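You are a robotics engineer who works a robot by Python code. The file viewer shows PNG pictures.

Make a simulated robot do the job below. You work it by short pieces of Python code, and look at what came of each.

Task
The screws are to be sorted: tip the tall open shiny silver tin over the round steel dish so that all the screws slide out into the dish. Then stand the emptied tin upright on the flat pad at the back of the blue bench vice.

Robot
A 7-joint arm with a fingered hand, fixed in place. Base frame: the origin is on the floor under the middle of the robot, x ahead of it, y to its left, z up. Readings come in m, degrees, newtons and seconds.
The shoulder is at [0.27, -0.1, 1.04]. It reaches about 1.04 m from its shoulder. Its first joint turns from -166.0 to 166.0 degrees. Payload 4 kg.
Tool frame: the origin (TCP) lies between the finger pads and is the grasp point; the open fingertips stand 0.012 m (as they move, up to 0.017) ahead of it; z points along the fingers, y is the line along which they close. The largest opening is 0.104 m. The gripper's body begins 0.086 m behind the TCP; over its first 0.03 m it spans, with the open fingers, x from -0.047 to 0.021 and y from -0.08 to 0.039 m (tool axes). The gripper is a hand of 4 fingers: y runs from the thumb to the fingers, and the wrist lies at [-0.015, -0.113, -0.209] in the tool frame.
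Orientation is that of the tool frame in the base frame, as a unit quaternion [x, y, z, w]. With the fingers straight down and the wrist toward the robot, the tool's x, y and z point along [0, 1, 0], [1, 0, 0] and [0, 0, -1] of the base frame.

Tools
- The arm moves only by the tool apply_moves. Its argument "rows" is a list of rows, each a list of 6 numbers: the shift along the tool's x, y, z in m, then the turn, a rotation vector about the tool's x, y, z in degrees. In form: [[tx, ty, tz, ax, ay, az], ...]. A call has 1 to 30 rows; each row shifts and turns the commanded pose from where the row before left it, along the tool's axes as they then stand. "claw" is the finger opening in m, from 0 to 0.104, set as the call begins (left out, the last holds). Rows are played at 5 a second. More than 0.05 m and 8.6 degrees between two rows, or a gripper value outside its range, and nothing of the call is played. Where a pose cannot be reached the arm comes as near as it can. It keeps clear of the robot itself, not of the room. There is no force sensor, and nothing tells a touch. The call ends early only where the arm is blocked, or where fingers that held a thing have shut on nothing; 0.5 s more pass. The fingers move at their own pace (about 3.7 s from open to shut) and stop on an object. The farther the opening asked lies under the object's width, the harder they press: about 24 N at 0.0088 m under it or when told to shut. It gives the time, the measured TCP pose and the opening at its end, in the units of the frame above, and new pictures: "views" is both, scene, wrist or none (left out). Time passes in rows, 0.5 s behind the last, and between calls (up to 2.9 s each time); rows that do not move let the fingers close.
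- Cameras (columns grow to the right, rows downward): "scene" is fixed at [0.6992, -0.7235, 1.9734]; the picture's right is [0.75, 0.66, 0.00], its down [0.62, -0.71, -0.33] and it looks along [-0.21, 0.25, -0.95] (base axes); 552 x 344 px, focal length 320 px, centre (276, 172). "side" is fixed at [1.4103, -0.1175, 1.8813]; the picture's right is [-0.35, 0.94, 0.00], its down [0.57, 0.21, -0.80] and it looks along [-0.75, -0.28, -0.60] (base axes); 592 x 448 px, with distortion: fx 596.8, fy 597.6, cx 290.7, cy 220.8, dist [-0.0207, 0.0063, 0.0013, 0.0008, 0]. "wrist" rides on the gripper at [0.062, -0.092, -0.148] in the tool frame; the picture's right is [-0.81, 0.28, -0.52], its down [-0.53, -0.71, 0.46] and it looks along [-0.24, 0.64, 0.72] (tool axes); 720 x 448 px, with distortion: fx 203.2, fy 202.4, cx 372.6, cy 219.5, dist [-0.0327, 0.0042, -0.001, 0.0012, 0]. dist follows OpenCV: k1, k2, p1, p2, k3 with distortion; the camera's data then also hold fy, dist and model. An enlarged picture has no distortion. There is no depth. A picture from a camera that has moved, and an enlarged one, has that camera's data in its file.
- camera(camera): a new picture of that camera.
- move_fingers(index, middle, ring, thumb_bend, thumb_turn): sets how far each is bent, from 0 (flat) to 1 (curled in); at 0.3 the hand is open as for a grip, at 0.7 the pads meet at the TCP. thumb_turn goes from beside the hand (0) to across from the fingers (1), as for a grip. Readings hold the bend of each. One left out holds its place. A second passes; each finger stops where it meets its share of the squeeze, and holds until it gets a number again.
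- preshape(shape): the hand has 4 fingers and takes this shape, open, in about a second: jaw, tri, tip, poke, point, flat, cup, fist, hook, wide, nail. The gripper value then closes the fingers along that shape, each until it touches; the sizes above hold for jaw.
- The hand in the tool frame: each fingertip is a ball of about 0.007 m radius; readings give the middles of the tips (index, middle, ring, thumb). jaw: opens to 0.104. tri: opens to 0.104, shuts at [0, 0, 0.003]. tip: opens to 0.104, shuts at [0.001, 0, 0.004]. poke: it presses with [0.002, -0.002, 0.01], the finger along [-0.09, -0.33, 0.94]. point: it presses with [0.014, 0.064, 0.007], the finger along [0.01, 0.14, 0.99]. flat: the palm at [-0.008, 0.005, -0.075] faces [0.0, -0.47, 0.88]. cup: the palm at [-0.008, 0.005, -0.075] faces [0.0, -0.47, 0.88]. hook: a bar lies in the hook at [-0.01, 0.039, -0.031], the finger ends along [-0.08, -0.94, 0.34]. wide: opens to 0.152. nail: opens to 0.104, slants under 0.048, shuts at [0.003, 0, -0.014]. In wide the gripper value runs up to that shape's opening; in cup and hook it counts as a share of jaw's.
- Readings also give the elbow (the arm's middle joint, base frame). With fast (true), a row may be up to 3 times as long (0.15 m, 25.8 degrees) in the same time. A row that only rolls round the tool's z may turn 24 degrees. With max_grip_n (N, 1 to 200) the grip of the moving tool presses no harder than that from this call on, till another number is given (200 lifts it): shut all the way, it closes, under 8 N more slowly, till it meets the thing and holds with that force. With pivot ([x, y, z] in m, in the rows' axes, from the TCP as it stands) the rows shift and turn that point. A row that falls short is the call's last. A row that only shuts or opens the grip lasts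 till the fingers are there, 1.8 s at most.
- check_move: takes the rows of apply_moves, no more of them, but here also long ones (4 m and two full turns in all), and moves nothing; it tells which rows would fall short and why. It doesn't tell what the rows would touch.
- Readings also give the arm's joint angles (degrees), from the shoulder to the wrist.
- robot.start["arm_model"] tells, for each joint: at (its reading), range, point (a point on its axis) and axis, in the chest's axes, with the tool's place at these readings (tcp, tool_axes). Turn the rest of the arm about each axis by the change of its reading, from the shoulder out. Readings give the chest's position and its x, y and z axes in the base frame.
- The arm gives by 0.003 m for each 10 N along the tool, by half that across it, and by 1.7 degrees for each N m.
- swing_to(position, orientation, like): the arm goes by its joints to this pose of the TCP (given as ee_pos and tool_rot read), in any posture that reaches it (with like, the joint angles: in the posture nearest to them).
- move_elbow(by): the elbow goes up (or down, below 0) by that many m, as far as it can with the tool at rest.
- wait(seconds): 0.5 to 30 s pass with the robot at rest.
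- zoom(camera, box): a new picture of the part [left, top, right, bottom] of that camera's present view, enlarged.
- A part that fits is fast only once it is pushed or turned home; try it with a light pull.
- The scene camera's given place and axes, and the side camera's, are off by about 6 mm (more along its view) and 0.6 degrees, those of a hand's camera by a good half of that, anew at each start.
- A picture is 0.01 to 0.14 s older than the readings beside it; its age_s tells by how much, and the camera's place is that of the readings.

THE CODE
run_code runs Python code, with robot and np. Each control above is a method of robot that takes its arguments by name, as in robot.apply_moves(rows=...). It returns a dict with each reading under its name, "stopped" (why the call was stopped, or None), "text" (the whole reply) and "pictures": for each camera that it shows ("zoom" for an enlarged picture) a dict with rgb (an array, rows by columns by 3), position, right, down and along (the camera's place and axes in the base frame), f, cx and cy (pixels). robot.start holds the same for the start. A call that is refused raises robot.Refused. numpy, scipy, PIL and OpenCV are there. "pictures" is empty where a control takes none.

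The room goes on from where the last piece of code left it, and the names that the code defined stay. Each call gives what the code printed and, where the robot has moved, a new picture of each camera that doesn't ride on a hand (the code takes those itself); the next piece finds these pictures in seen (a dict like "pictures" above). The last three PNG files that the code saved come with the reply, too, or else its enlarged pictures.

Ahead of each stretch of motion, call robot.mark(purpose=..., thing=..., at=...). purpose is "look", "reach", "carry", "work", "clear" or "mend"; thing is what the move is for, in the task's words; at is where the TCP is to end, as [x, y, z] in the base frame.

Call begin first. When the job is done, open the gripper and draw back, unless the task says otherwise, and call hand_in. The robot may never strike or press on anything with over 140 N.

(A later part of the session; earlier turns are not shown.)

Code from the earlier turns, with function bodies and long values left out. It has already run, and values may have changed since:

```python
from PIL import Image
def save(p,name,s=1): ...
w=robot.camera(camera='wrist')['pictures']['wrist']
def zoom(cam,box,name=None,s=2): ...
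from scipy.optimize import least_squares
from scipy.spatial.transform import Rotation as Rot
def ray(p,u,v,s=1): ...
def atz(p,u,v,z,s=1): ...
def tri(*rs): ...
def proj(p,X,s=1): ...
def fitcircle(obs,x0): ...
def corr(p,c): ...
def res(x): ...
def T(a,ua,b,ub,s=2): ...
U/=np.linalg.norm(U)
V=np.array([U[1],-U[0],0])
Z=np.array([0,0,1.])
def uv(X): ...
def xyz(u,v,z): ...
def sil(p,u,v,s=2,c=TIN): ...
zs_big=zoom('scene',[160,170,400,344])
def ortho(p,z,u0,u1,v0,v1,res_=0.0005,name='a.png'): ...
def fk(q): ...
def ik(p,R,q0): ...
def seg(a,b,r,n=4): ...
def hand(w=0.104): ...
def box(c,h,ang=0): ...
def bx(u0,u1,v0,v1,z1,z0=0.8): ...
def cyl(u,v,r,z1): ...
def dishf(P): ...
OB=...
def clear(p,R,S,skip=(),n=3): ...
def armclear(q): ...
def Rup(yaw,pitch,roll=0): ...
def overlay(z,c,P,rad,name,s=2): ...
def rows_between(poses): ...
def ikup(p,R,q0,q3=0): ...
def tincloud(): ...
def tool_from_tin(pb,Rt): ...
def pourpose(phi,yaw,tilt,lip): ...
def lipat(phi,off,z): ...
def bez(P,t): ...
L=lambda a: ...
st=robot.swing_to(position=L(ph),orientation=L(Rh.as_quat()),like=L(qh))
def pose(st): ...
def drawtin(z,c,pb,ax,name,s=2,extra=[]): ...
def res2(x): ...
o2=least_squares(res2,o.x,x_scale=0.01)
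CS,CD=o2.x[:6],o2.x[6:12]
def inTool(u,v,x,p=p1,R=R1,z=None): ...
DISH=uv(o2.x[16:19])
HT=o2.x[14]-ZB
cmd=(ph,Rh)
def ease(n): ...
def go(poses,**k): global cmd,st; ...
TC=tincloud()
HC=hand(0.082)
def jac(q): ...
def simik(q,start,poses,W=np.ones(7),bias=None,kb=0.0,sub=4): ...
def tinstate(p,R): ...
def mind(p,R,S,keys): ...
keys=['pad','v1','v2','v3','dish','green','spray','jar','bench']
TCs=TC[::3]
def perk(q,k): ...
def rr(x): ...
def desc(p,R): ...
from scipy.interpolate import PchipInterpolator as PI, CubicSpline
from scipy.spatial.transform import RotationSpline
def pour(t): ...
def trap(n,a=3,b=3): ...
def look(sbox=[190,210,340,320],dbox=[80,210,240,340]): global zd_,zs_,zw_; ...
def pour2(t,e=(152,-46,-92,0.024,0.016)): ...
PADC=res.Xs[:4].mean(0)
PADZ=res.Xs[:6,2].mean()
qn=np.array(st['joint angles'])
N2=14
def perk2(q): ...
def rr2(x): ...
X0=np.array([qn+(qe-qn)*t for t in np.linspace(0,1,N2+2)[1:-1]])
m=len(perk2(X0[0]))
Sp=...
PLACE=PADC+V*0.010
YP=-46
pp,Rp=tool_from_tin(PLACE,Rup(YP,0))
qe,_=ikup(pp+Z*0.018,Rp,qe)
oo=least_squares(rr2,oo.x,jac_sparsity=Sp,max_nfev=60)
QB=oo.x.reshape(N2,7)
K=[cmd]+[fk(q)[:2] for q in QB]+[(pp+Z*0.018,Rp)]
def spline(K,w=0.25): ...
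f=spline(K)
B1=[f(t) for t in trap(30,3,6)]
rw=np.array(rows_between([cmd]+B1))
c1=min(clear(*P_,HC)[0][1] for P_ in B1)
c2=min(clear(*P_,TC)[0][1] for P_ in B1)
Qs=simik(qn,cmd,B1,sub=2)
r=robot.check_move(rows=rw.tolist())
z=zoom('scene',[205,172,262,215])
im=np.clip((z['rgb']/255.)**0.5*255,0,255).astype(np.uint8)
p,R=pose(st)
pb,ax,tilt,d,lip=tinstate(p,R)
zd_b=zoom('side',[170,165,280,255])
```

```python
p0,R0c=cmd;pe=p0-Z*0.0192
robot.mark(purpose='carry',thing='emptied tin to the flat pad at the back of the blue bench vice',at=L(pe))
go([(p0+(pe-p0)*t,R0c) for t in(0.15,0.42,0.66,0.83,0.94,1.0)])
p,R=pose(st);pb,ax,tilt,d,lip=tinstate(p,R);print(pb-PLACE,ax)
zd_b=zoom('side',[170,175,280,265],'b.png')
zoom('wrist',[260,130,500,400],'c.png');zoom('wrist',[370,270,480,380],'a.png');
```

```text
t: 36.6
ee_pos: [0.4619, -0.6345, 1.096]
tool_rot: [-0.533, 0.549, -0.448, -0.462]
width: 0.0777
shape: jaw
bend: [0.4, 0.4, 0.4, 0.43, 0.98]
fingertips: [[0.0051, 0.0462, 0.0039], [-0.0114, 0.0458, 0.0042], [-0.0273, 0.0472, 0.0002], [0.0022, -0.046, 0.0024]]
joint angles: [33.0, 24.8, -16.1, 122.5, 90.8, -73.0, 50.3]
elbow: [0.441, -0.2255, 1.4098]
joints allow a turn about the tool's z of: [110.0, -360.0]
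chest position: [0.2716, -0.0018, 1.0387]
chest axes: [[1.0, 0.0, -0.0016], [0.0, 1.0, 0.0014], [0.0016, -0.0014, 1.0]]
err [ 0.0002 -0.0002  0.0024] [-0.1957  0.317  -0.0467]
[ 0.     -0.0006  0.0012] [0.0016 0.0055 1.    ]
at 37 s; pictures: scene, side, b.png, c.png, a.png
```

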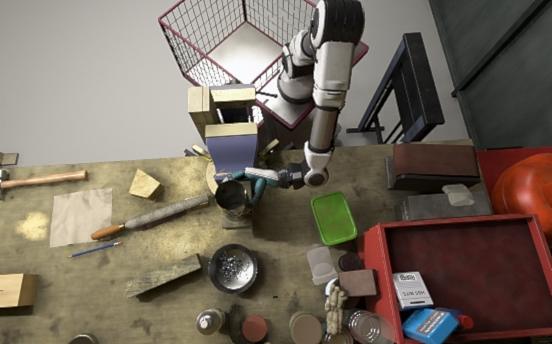

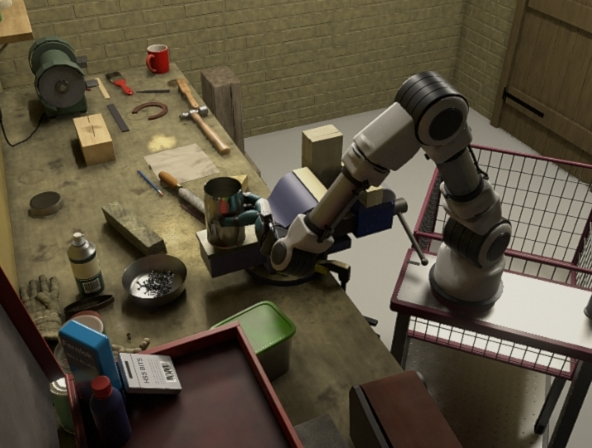

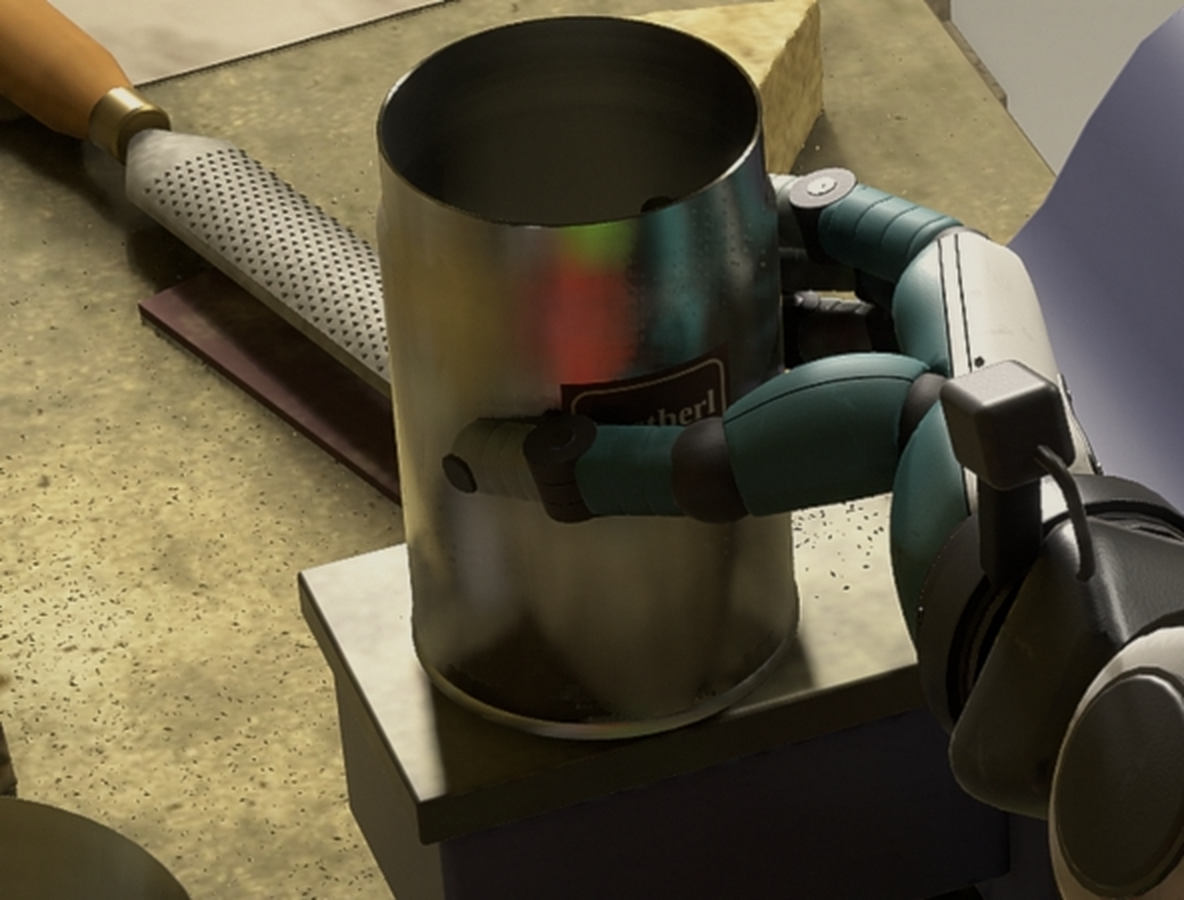

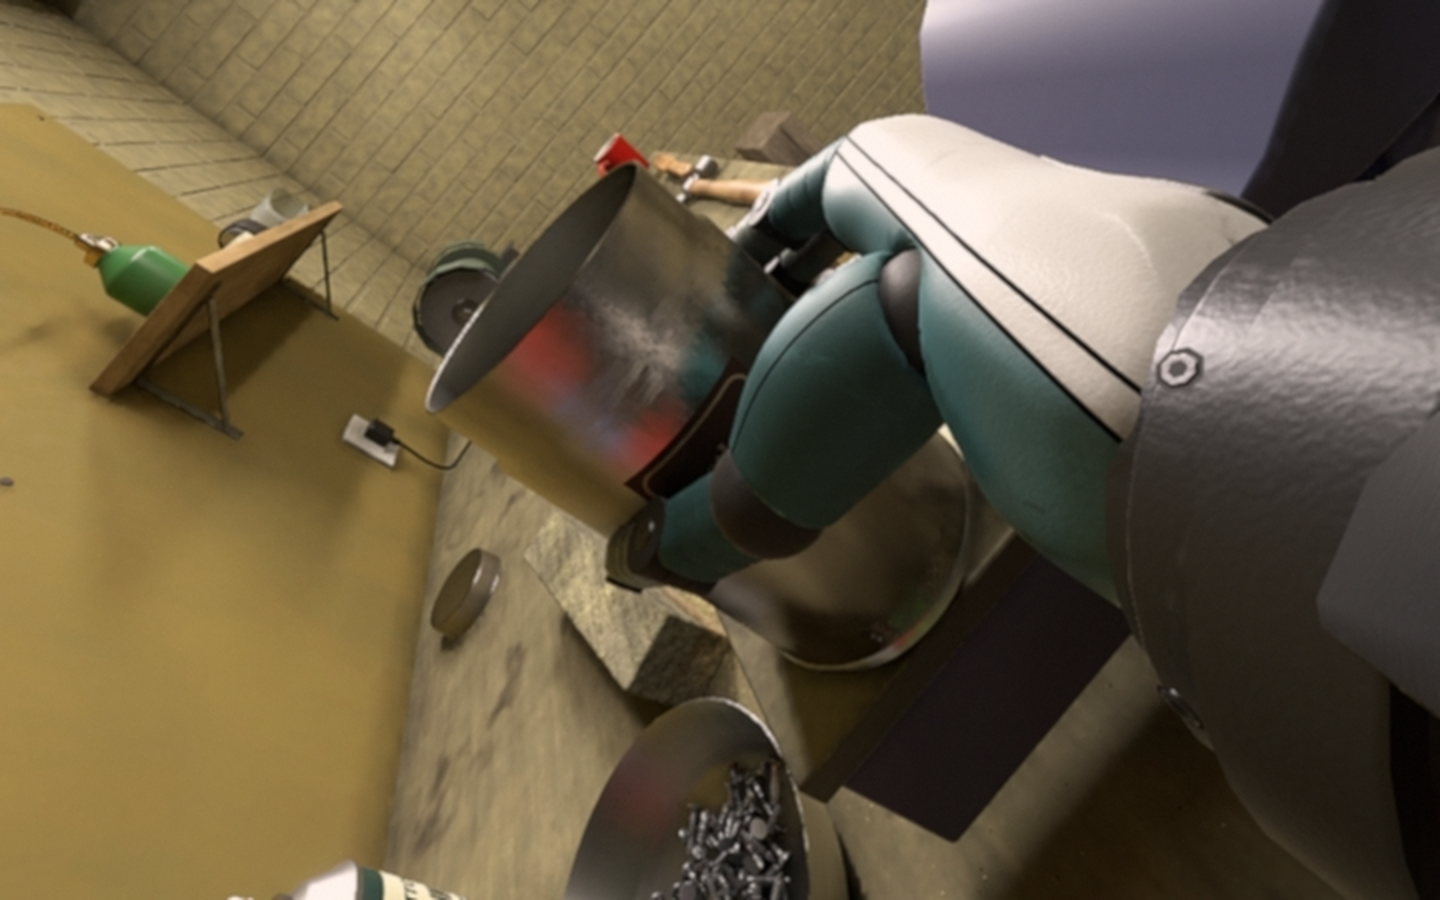

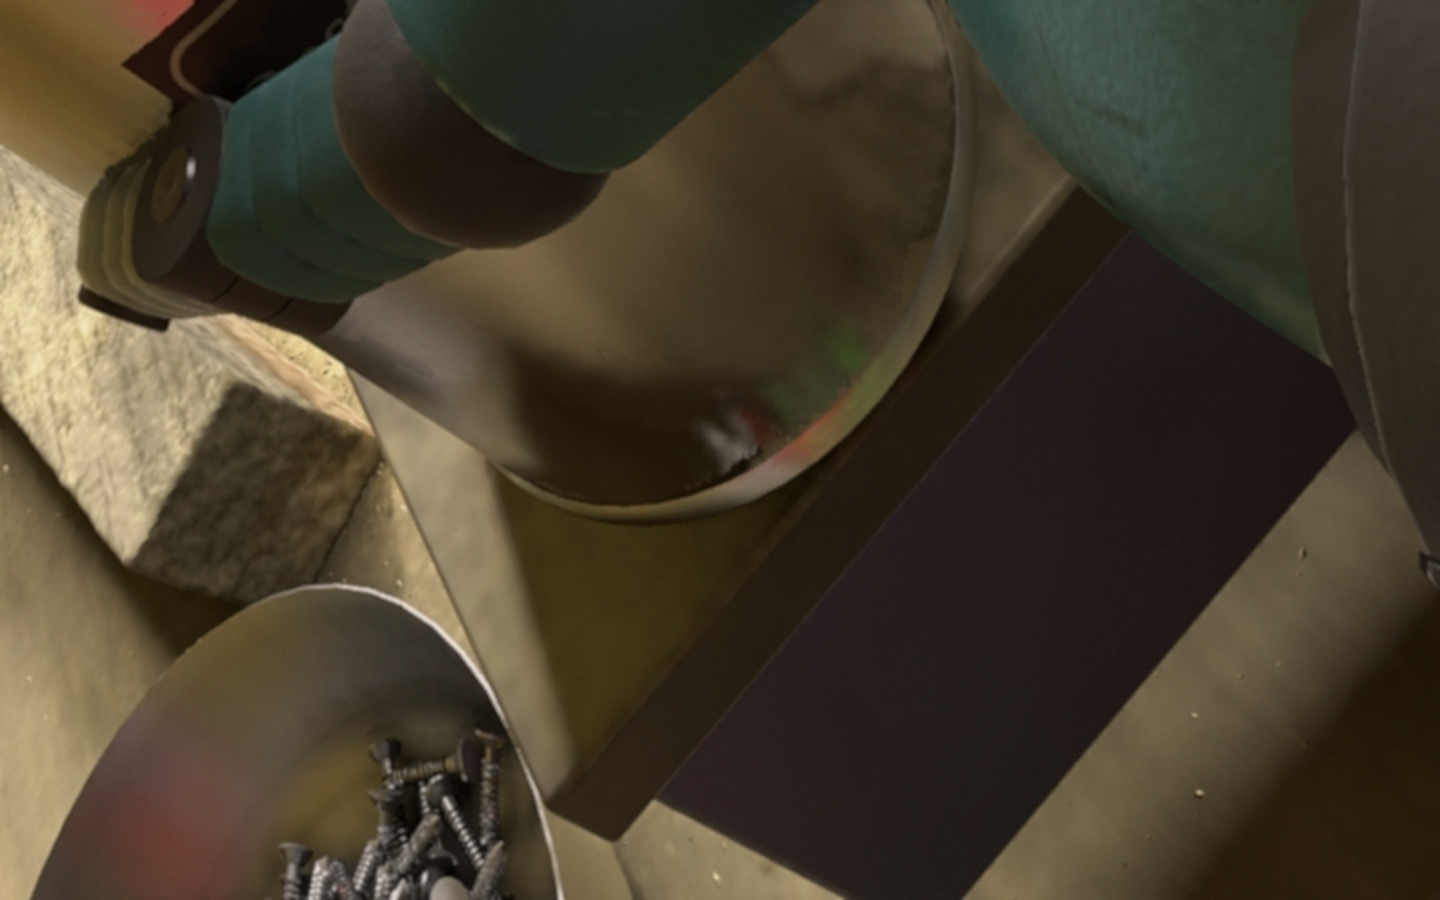

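```python
zp=np.sin(np.radians(YP))*U+np.cos(np.radians(YP))*V
u_=uv(PLACE);OB['tin']=cyl(u_[0],u_[1],0.0437,PADZ+HT)
p0,Rc=cmd;pend=p0-zp*0.11+U*0.035+Z*0.11
C1=[(bez([p0,p0-zp*0.04+Z*0.03,p0-zp*0.085+Z*0.07,pend],t),Rc) for t in ease(10)]
Qs=simik(np.array(st['joint angles']),cmd,C1,sub=2)
for P_,q in zip(C1,Qs): print(np.round(q),clear(*P_,hand()),armclear(q))
r=robot.check_move(rows=rows_between([cmd]+C1));assert 'every row is in reach' in r['text'] and min(clear(*P_,hand())[0][1] for P_ in C1)>0.005
robot.mark(purpose='clear',thing='emptied tin',at=L(pend))
go([cmd],claw=0.104);assert st['width']>0.1
go(C1)
zoom('scene',[180,150,400,344],'a.png');zoom('side',[60,150,330,350],'b.png');w=robot.camera(camera='wrist')['pictures']['wrist'];save(w,'c.png',2)
```

```text
[ 33.  25. -16. 123.  91. -73.  50.] [('tin', 0.007), ('v1', 0.011), ('v2', 0.027)] [('green', 0.054)]
[ 32.  23. -16. 124.  92. -74.  50.] [('tin', 0.008), ('v1', 0.017), ('v2', 0.024)] [('green', 0.062)]
[ 31.  21. -15. 125.  92. -75.  49.] [('tin', 0.012), ('v2', 0.023), ('v1', 0.028)] [('green', 0.075)]
[ 30.  18. -15. 126.  94. -77.  47.] [('tin', 0.02), ('v3', 0.026), ('v2', 0.029)] [('green', 0.092)]
[ 28.  15. -14. 127.  96. -80.  45.] [('v3', 0.027), ('tin', 0.032), ('v2', 0.04)] [('green', 0.111)]
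[ 26.  12. -13. 128.  98. -82.  43.] [('v3', 0.033), ('tin', 0.048), ('v2', 0.057)] [('v3', 0.116)]
[ 24.  10. -11. 128. 100. -85.  41.] [('v3', 0.045), ('tin', 0.065), ('v2', 0.074)] [('v3', 0.117)]
[ 22.   8. -10. 128. 101. -88.  39.] [('v3', 0.059), ('tin', 0.081), ('v2', 0.087)] [('v3', 0.118)]
[ 21.   7. -10. 127. 102. -89.  38.] [('v3', 0.068), ('tin', 0.091), ('v2', 0.095)] [('v3', 0.118)]
[ 21.   7.  -9. 127. 103. -90.  38.] [('v3', 0.07), ('tin', 0.094), ('v2', 0.098)] [('v3', 0.118)]
t: 38.3
ee_pos: [0.4612, -0.6328, 1.0942]
tool_rot: [-0.534, 0.55, -0.448, -0.46]
width: 0.0977
shape: jaw
bend: [0.31, 0.3, 0.3, 0.12, 0.98]
fingertips: [[0.006, 0.0589, 0.0022], [-0.0109, 0.0591, 0.0039], [-0.0276, 0.0599, 0.0005], [-0.0006, -0.0602, 0.0008]]
joint angles: [33.0, 24.9, -16.1, 122.6, 90.9, -72.9, 50.5]
elbow: [0.4436, -0.2256, 1.407]
joints allow a turn about the tool's z of: [110.0, -360.0]
chest position: [0.2716, -0.002, 1.0387]
chest axes: [[1.0, 0.0, -0.0016], [0.0, 1.0, 0.0016], [0.0016, -0.0016, 1.0]]
err [-0.0005  0.0015  0.0006] [-0.0717  0.087   0.0542]
Traceback (most recent call last):
  File "code31", line 9, in <module>
    go([cmd],claw=0.104);assert st['width']>0.1
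                                ^^^^^^^^^^^^^^^
AssertionError
at 38 s; pictures: scene, side
```

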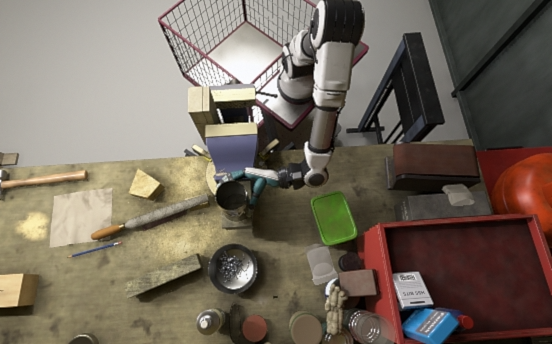

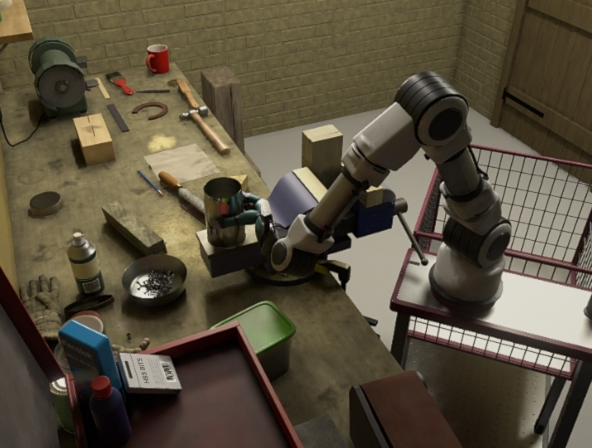

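```python
zoom('scene',[200,158,285,228],'a.png');zoom('wrist',[260,130,500,400],'c.png');print(robot.camera(camera='wrist')['text'])
```

```text
taken
at 41 s; pictures: a.png, c.png
```

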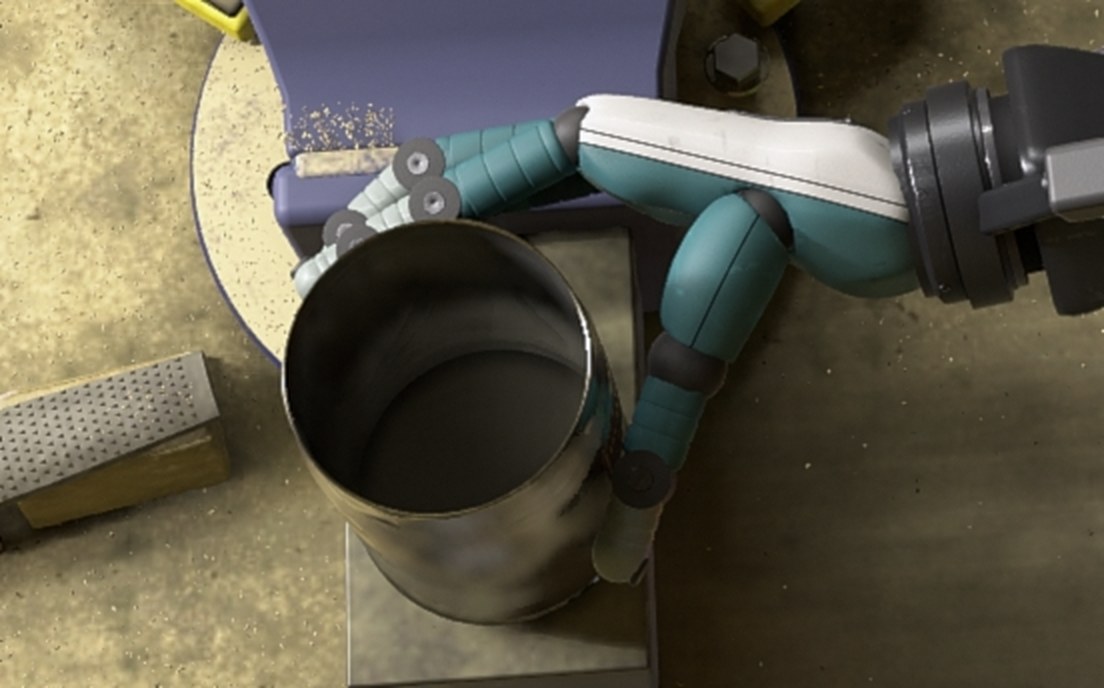

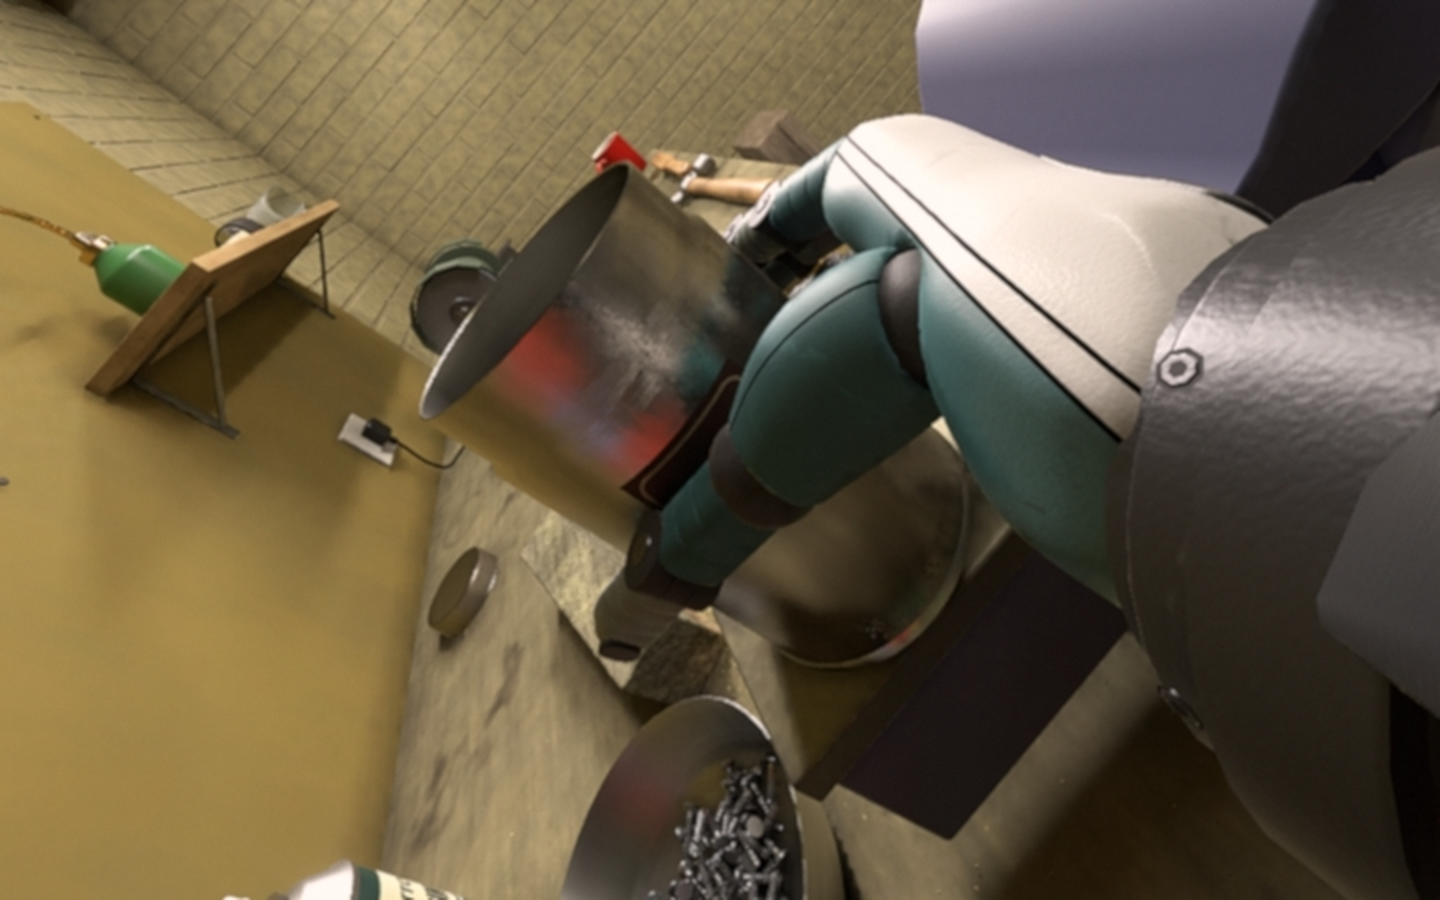

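```python
robot.mark(purpose='clear',thing='emptied tin',at=L(pend))
go(C1)
zf=zoom('scene',[160,170,400,344]);zoom('side',[60,150,330,350],'b.png');w=robot.camera(camera='wrist')['pictures']['wrist'];save(w,'c.png',2)
Image.fromarray(np.vstack([zs_big['rgb'],zf['rgb']])).resize((1104,1376),Image.LANCZOS).save('a.png')
```

```text
t: 44.0
ee_pos: [0.4894, -0.4984, 1.2034]
tool_rot: [-0.535, 0.551, -0.448, -0.459]
width: 0.0977
shape: jaw
bend: [0.31, 0.3, 0.3, 0.12, 0.98]
fingertips: [[0.006, 0.0589, 0.0022], [-0.0109, 0.0591, 0.0039], [-0.0276, 0.0599, 0.0005], [-0.0006, -0.0602, 0.0008]]
joint angles: [20.3, 6.4, -9.9, 127.0, 102.8, -90.0, 37.8]
elbow: [0.3492, -0.1368, 1.4575]
joints allow a turn about the tool's z of: [140.0, -70.0]
chest position: [0.2716, -0.0016, 1.0387]
chest axes: [[1.0, 0.0, -0.0015], [0.0, 1.0, 0.0012], [0.0015, -0.0012, 1.0]]
err [ 0.0002  0.0013 -0.0002] [-0.0091 -0.0799  0.1038]
at 45 s; pictures: scene, side, b.png, c.png, a.png
```

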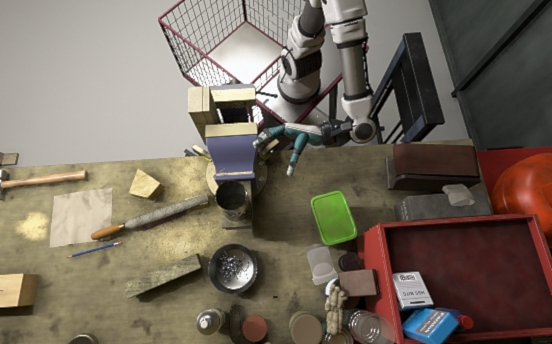

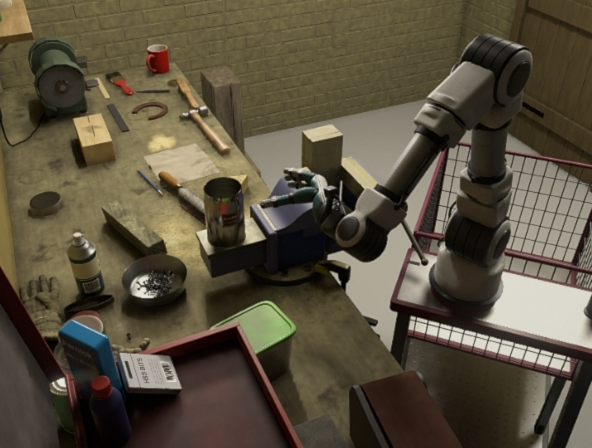

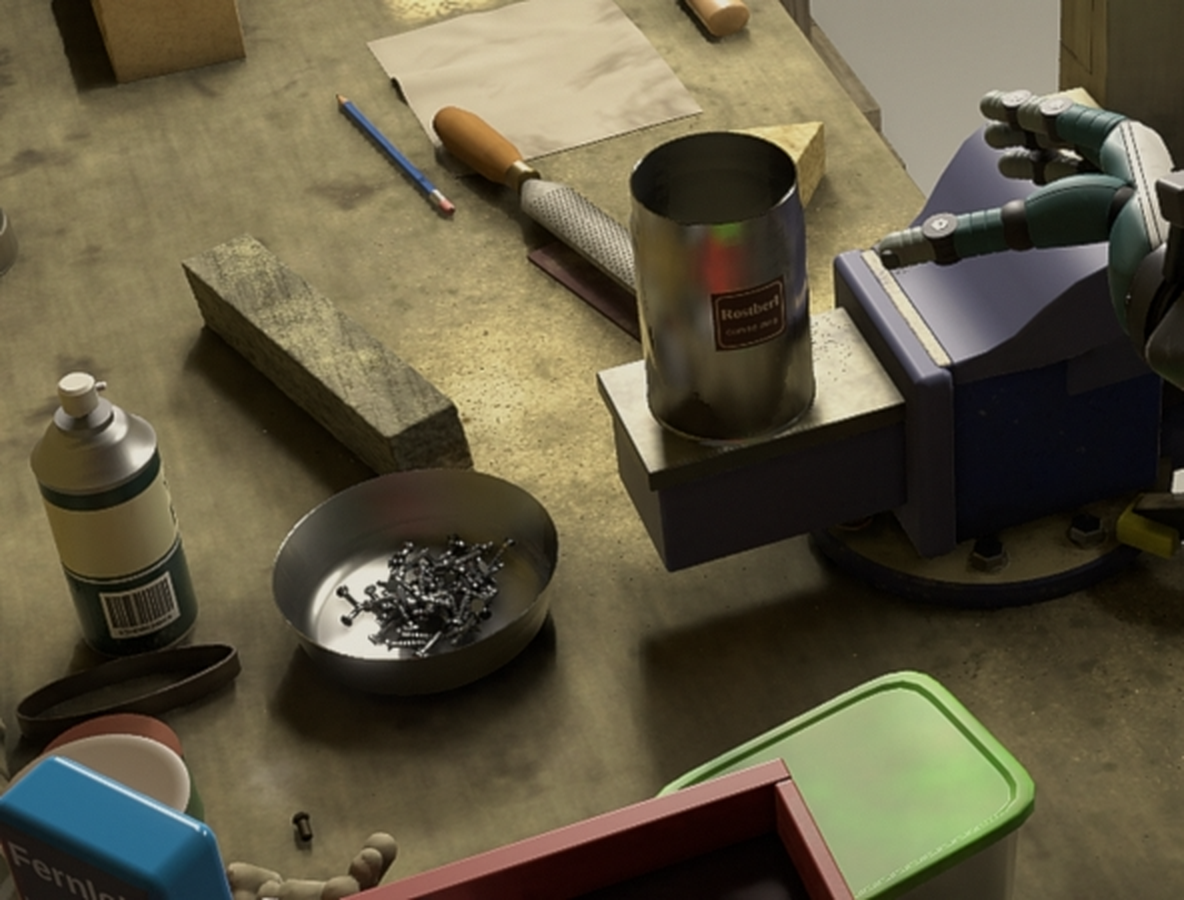

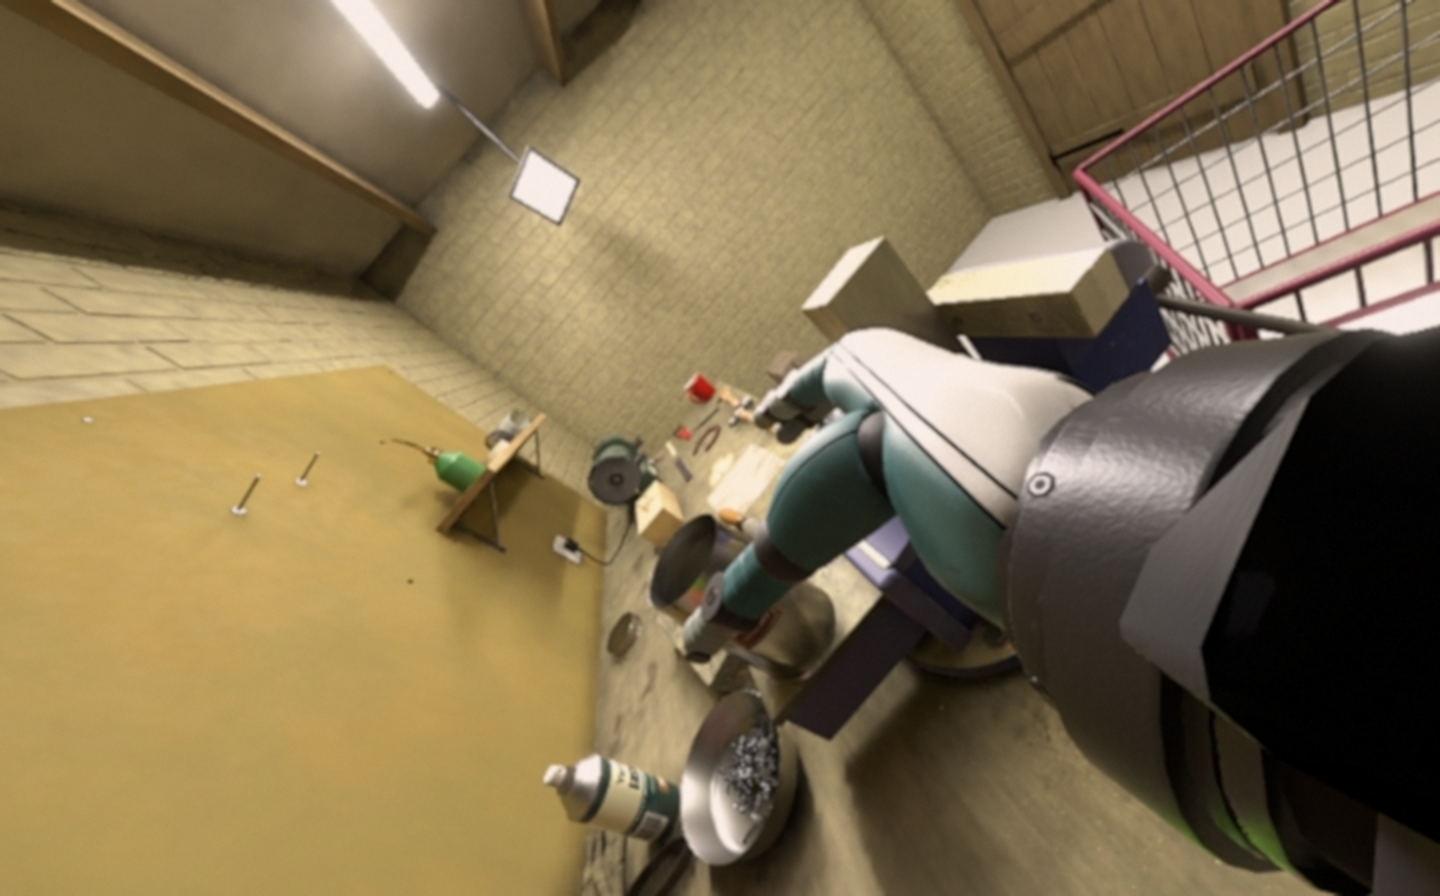

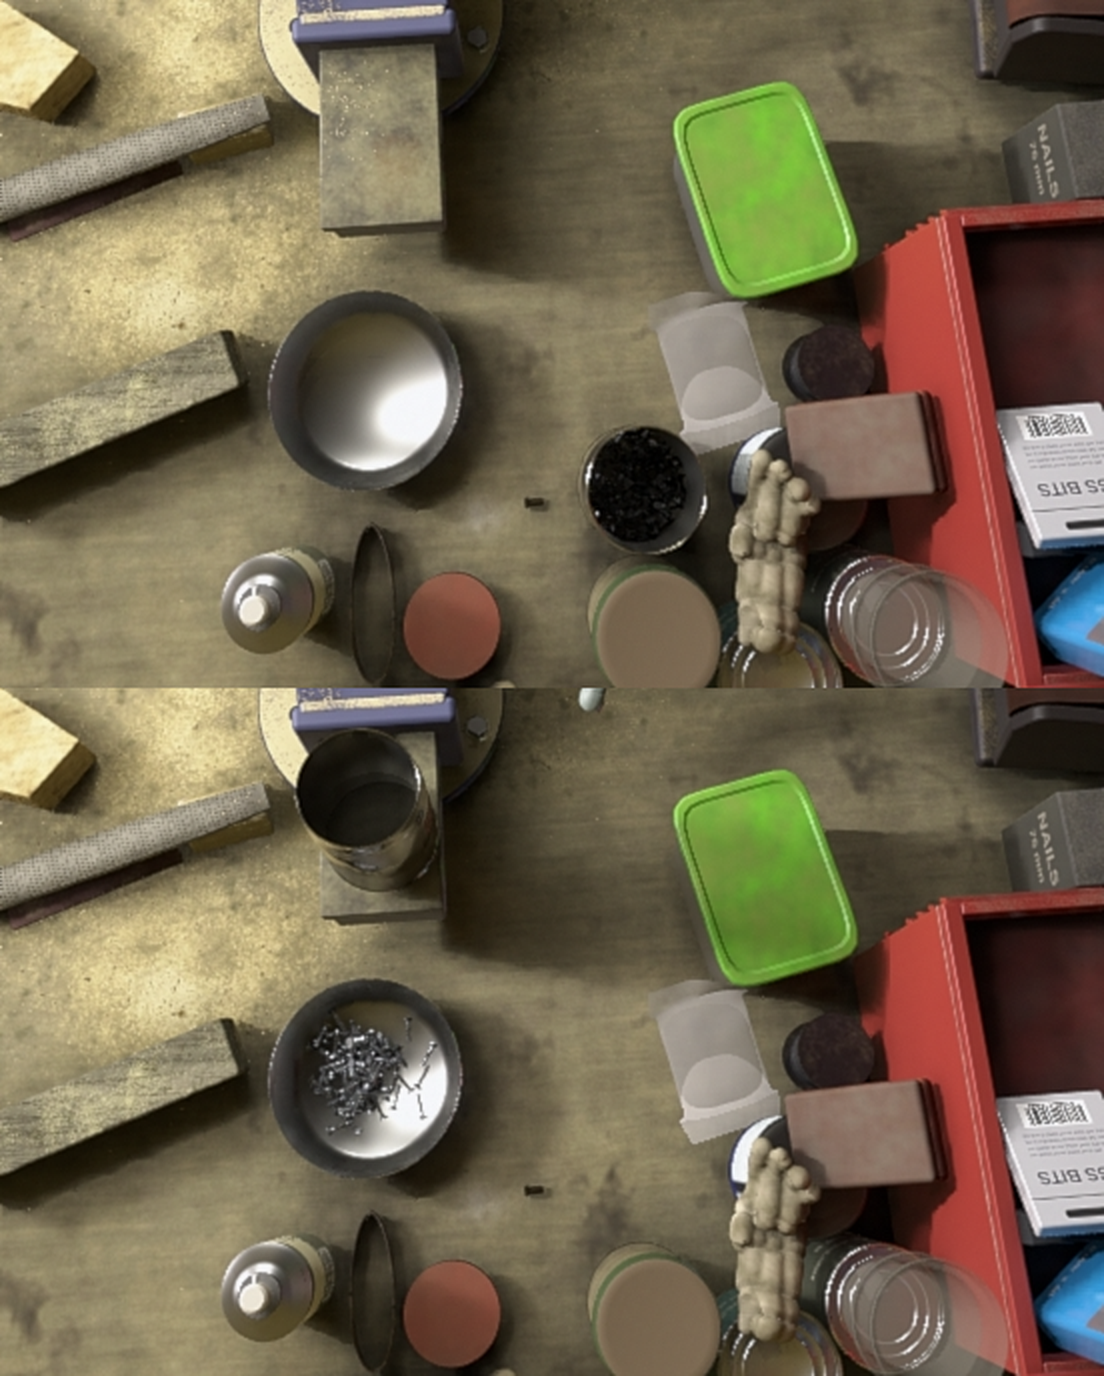

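Request:
hand_in()

```text
Handed in.
```

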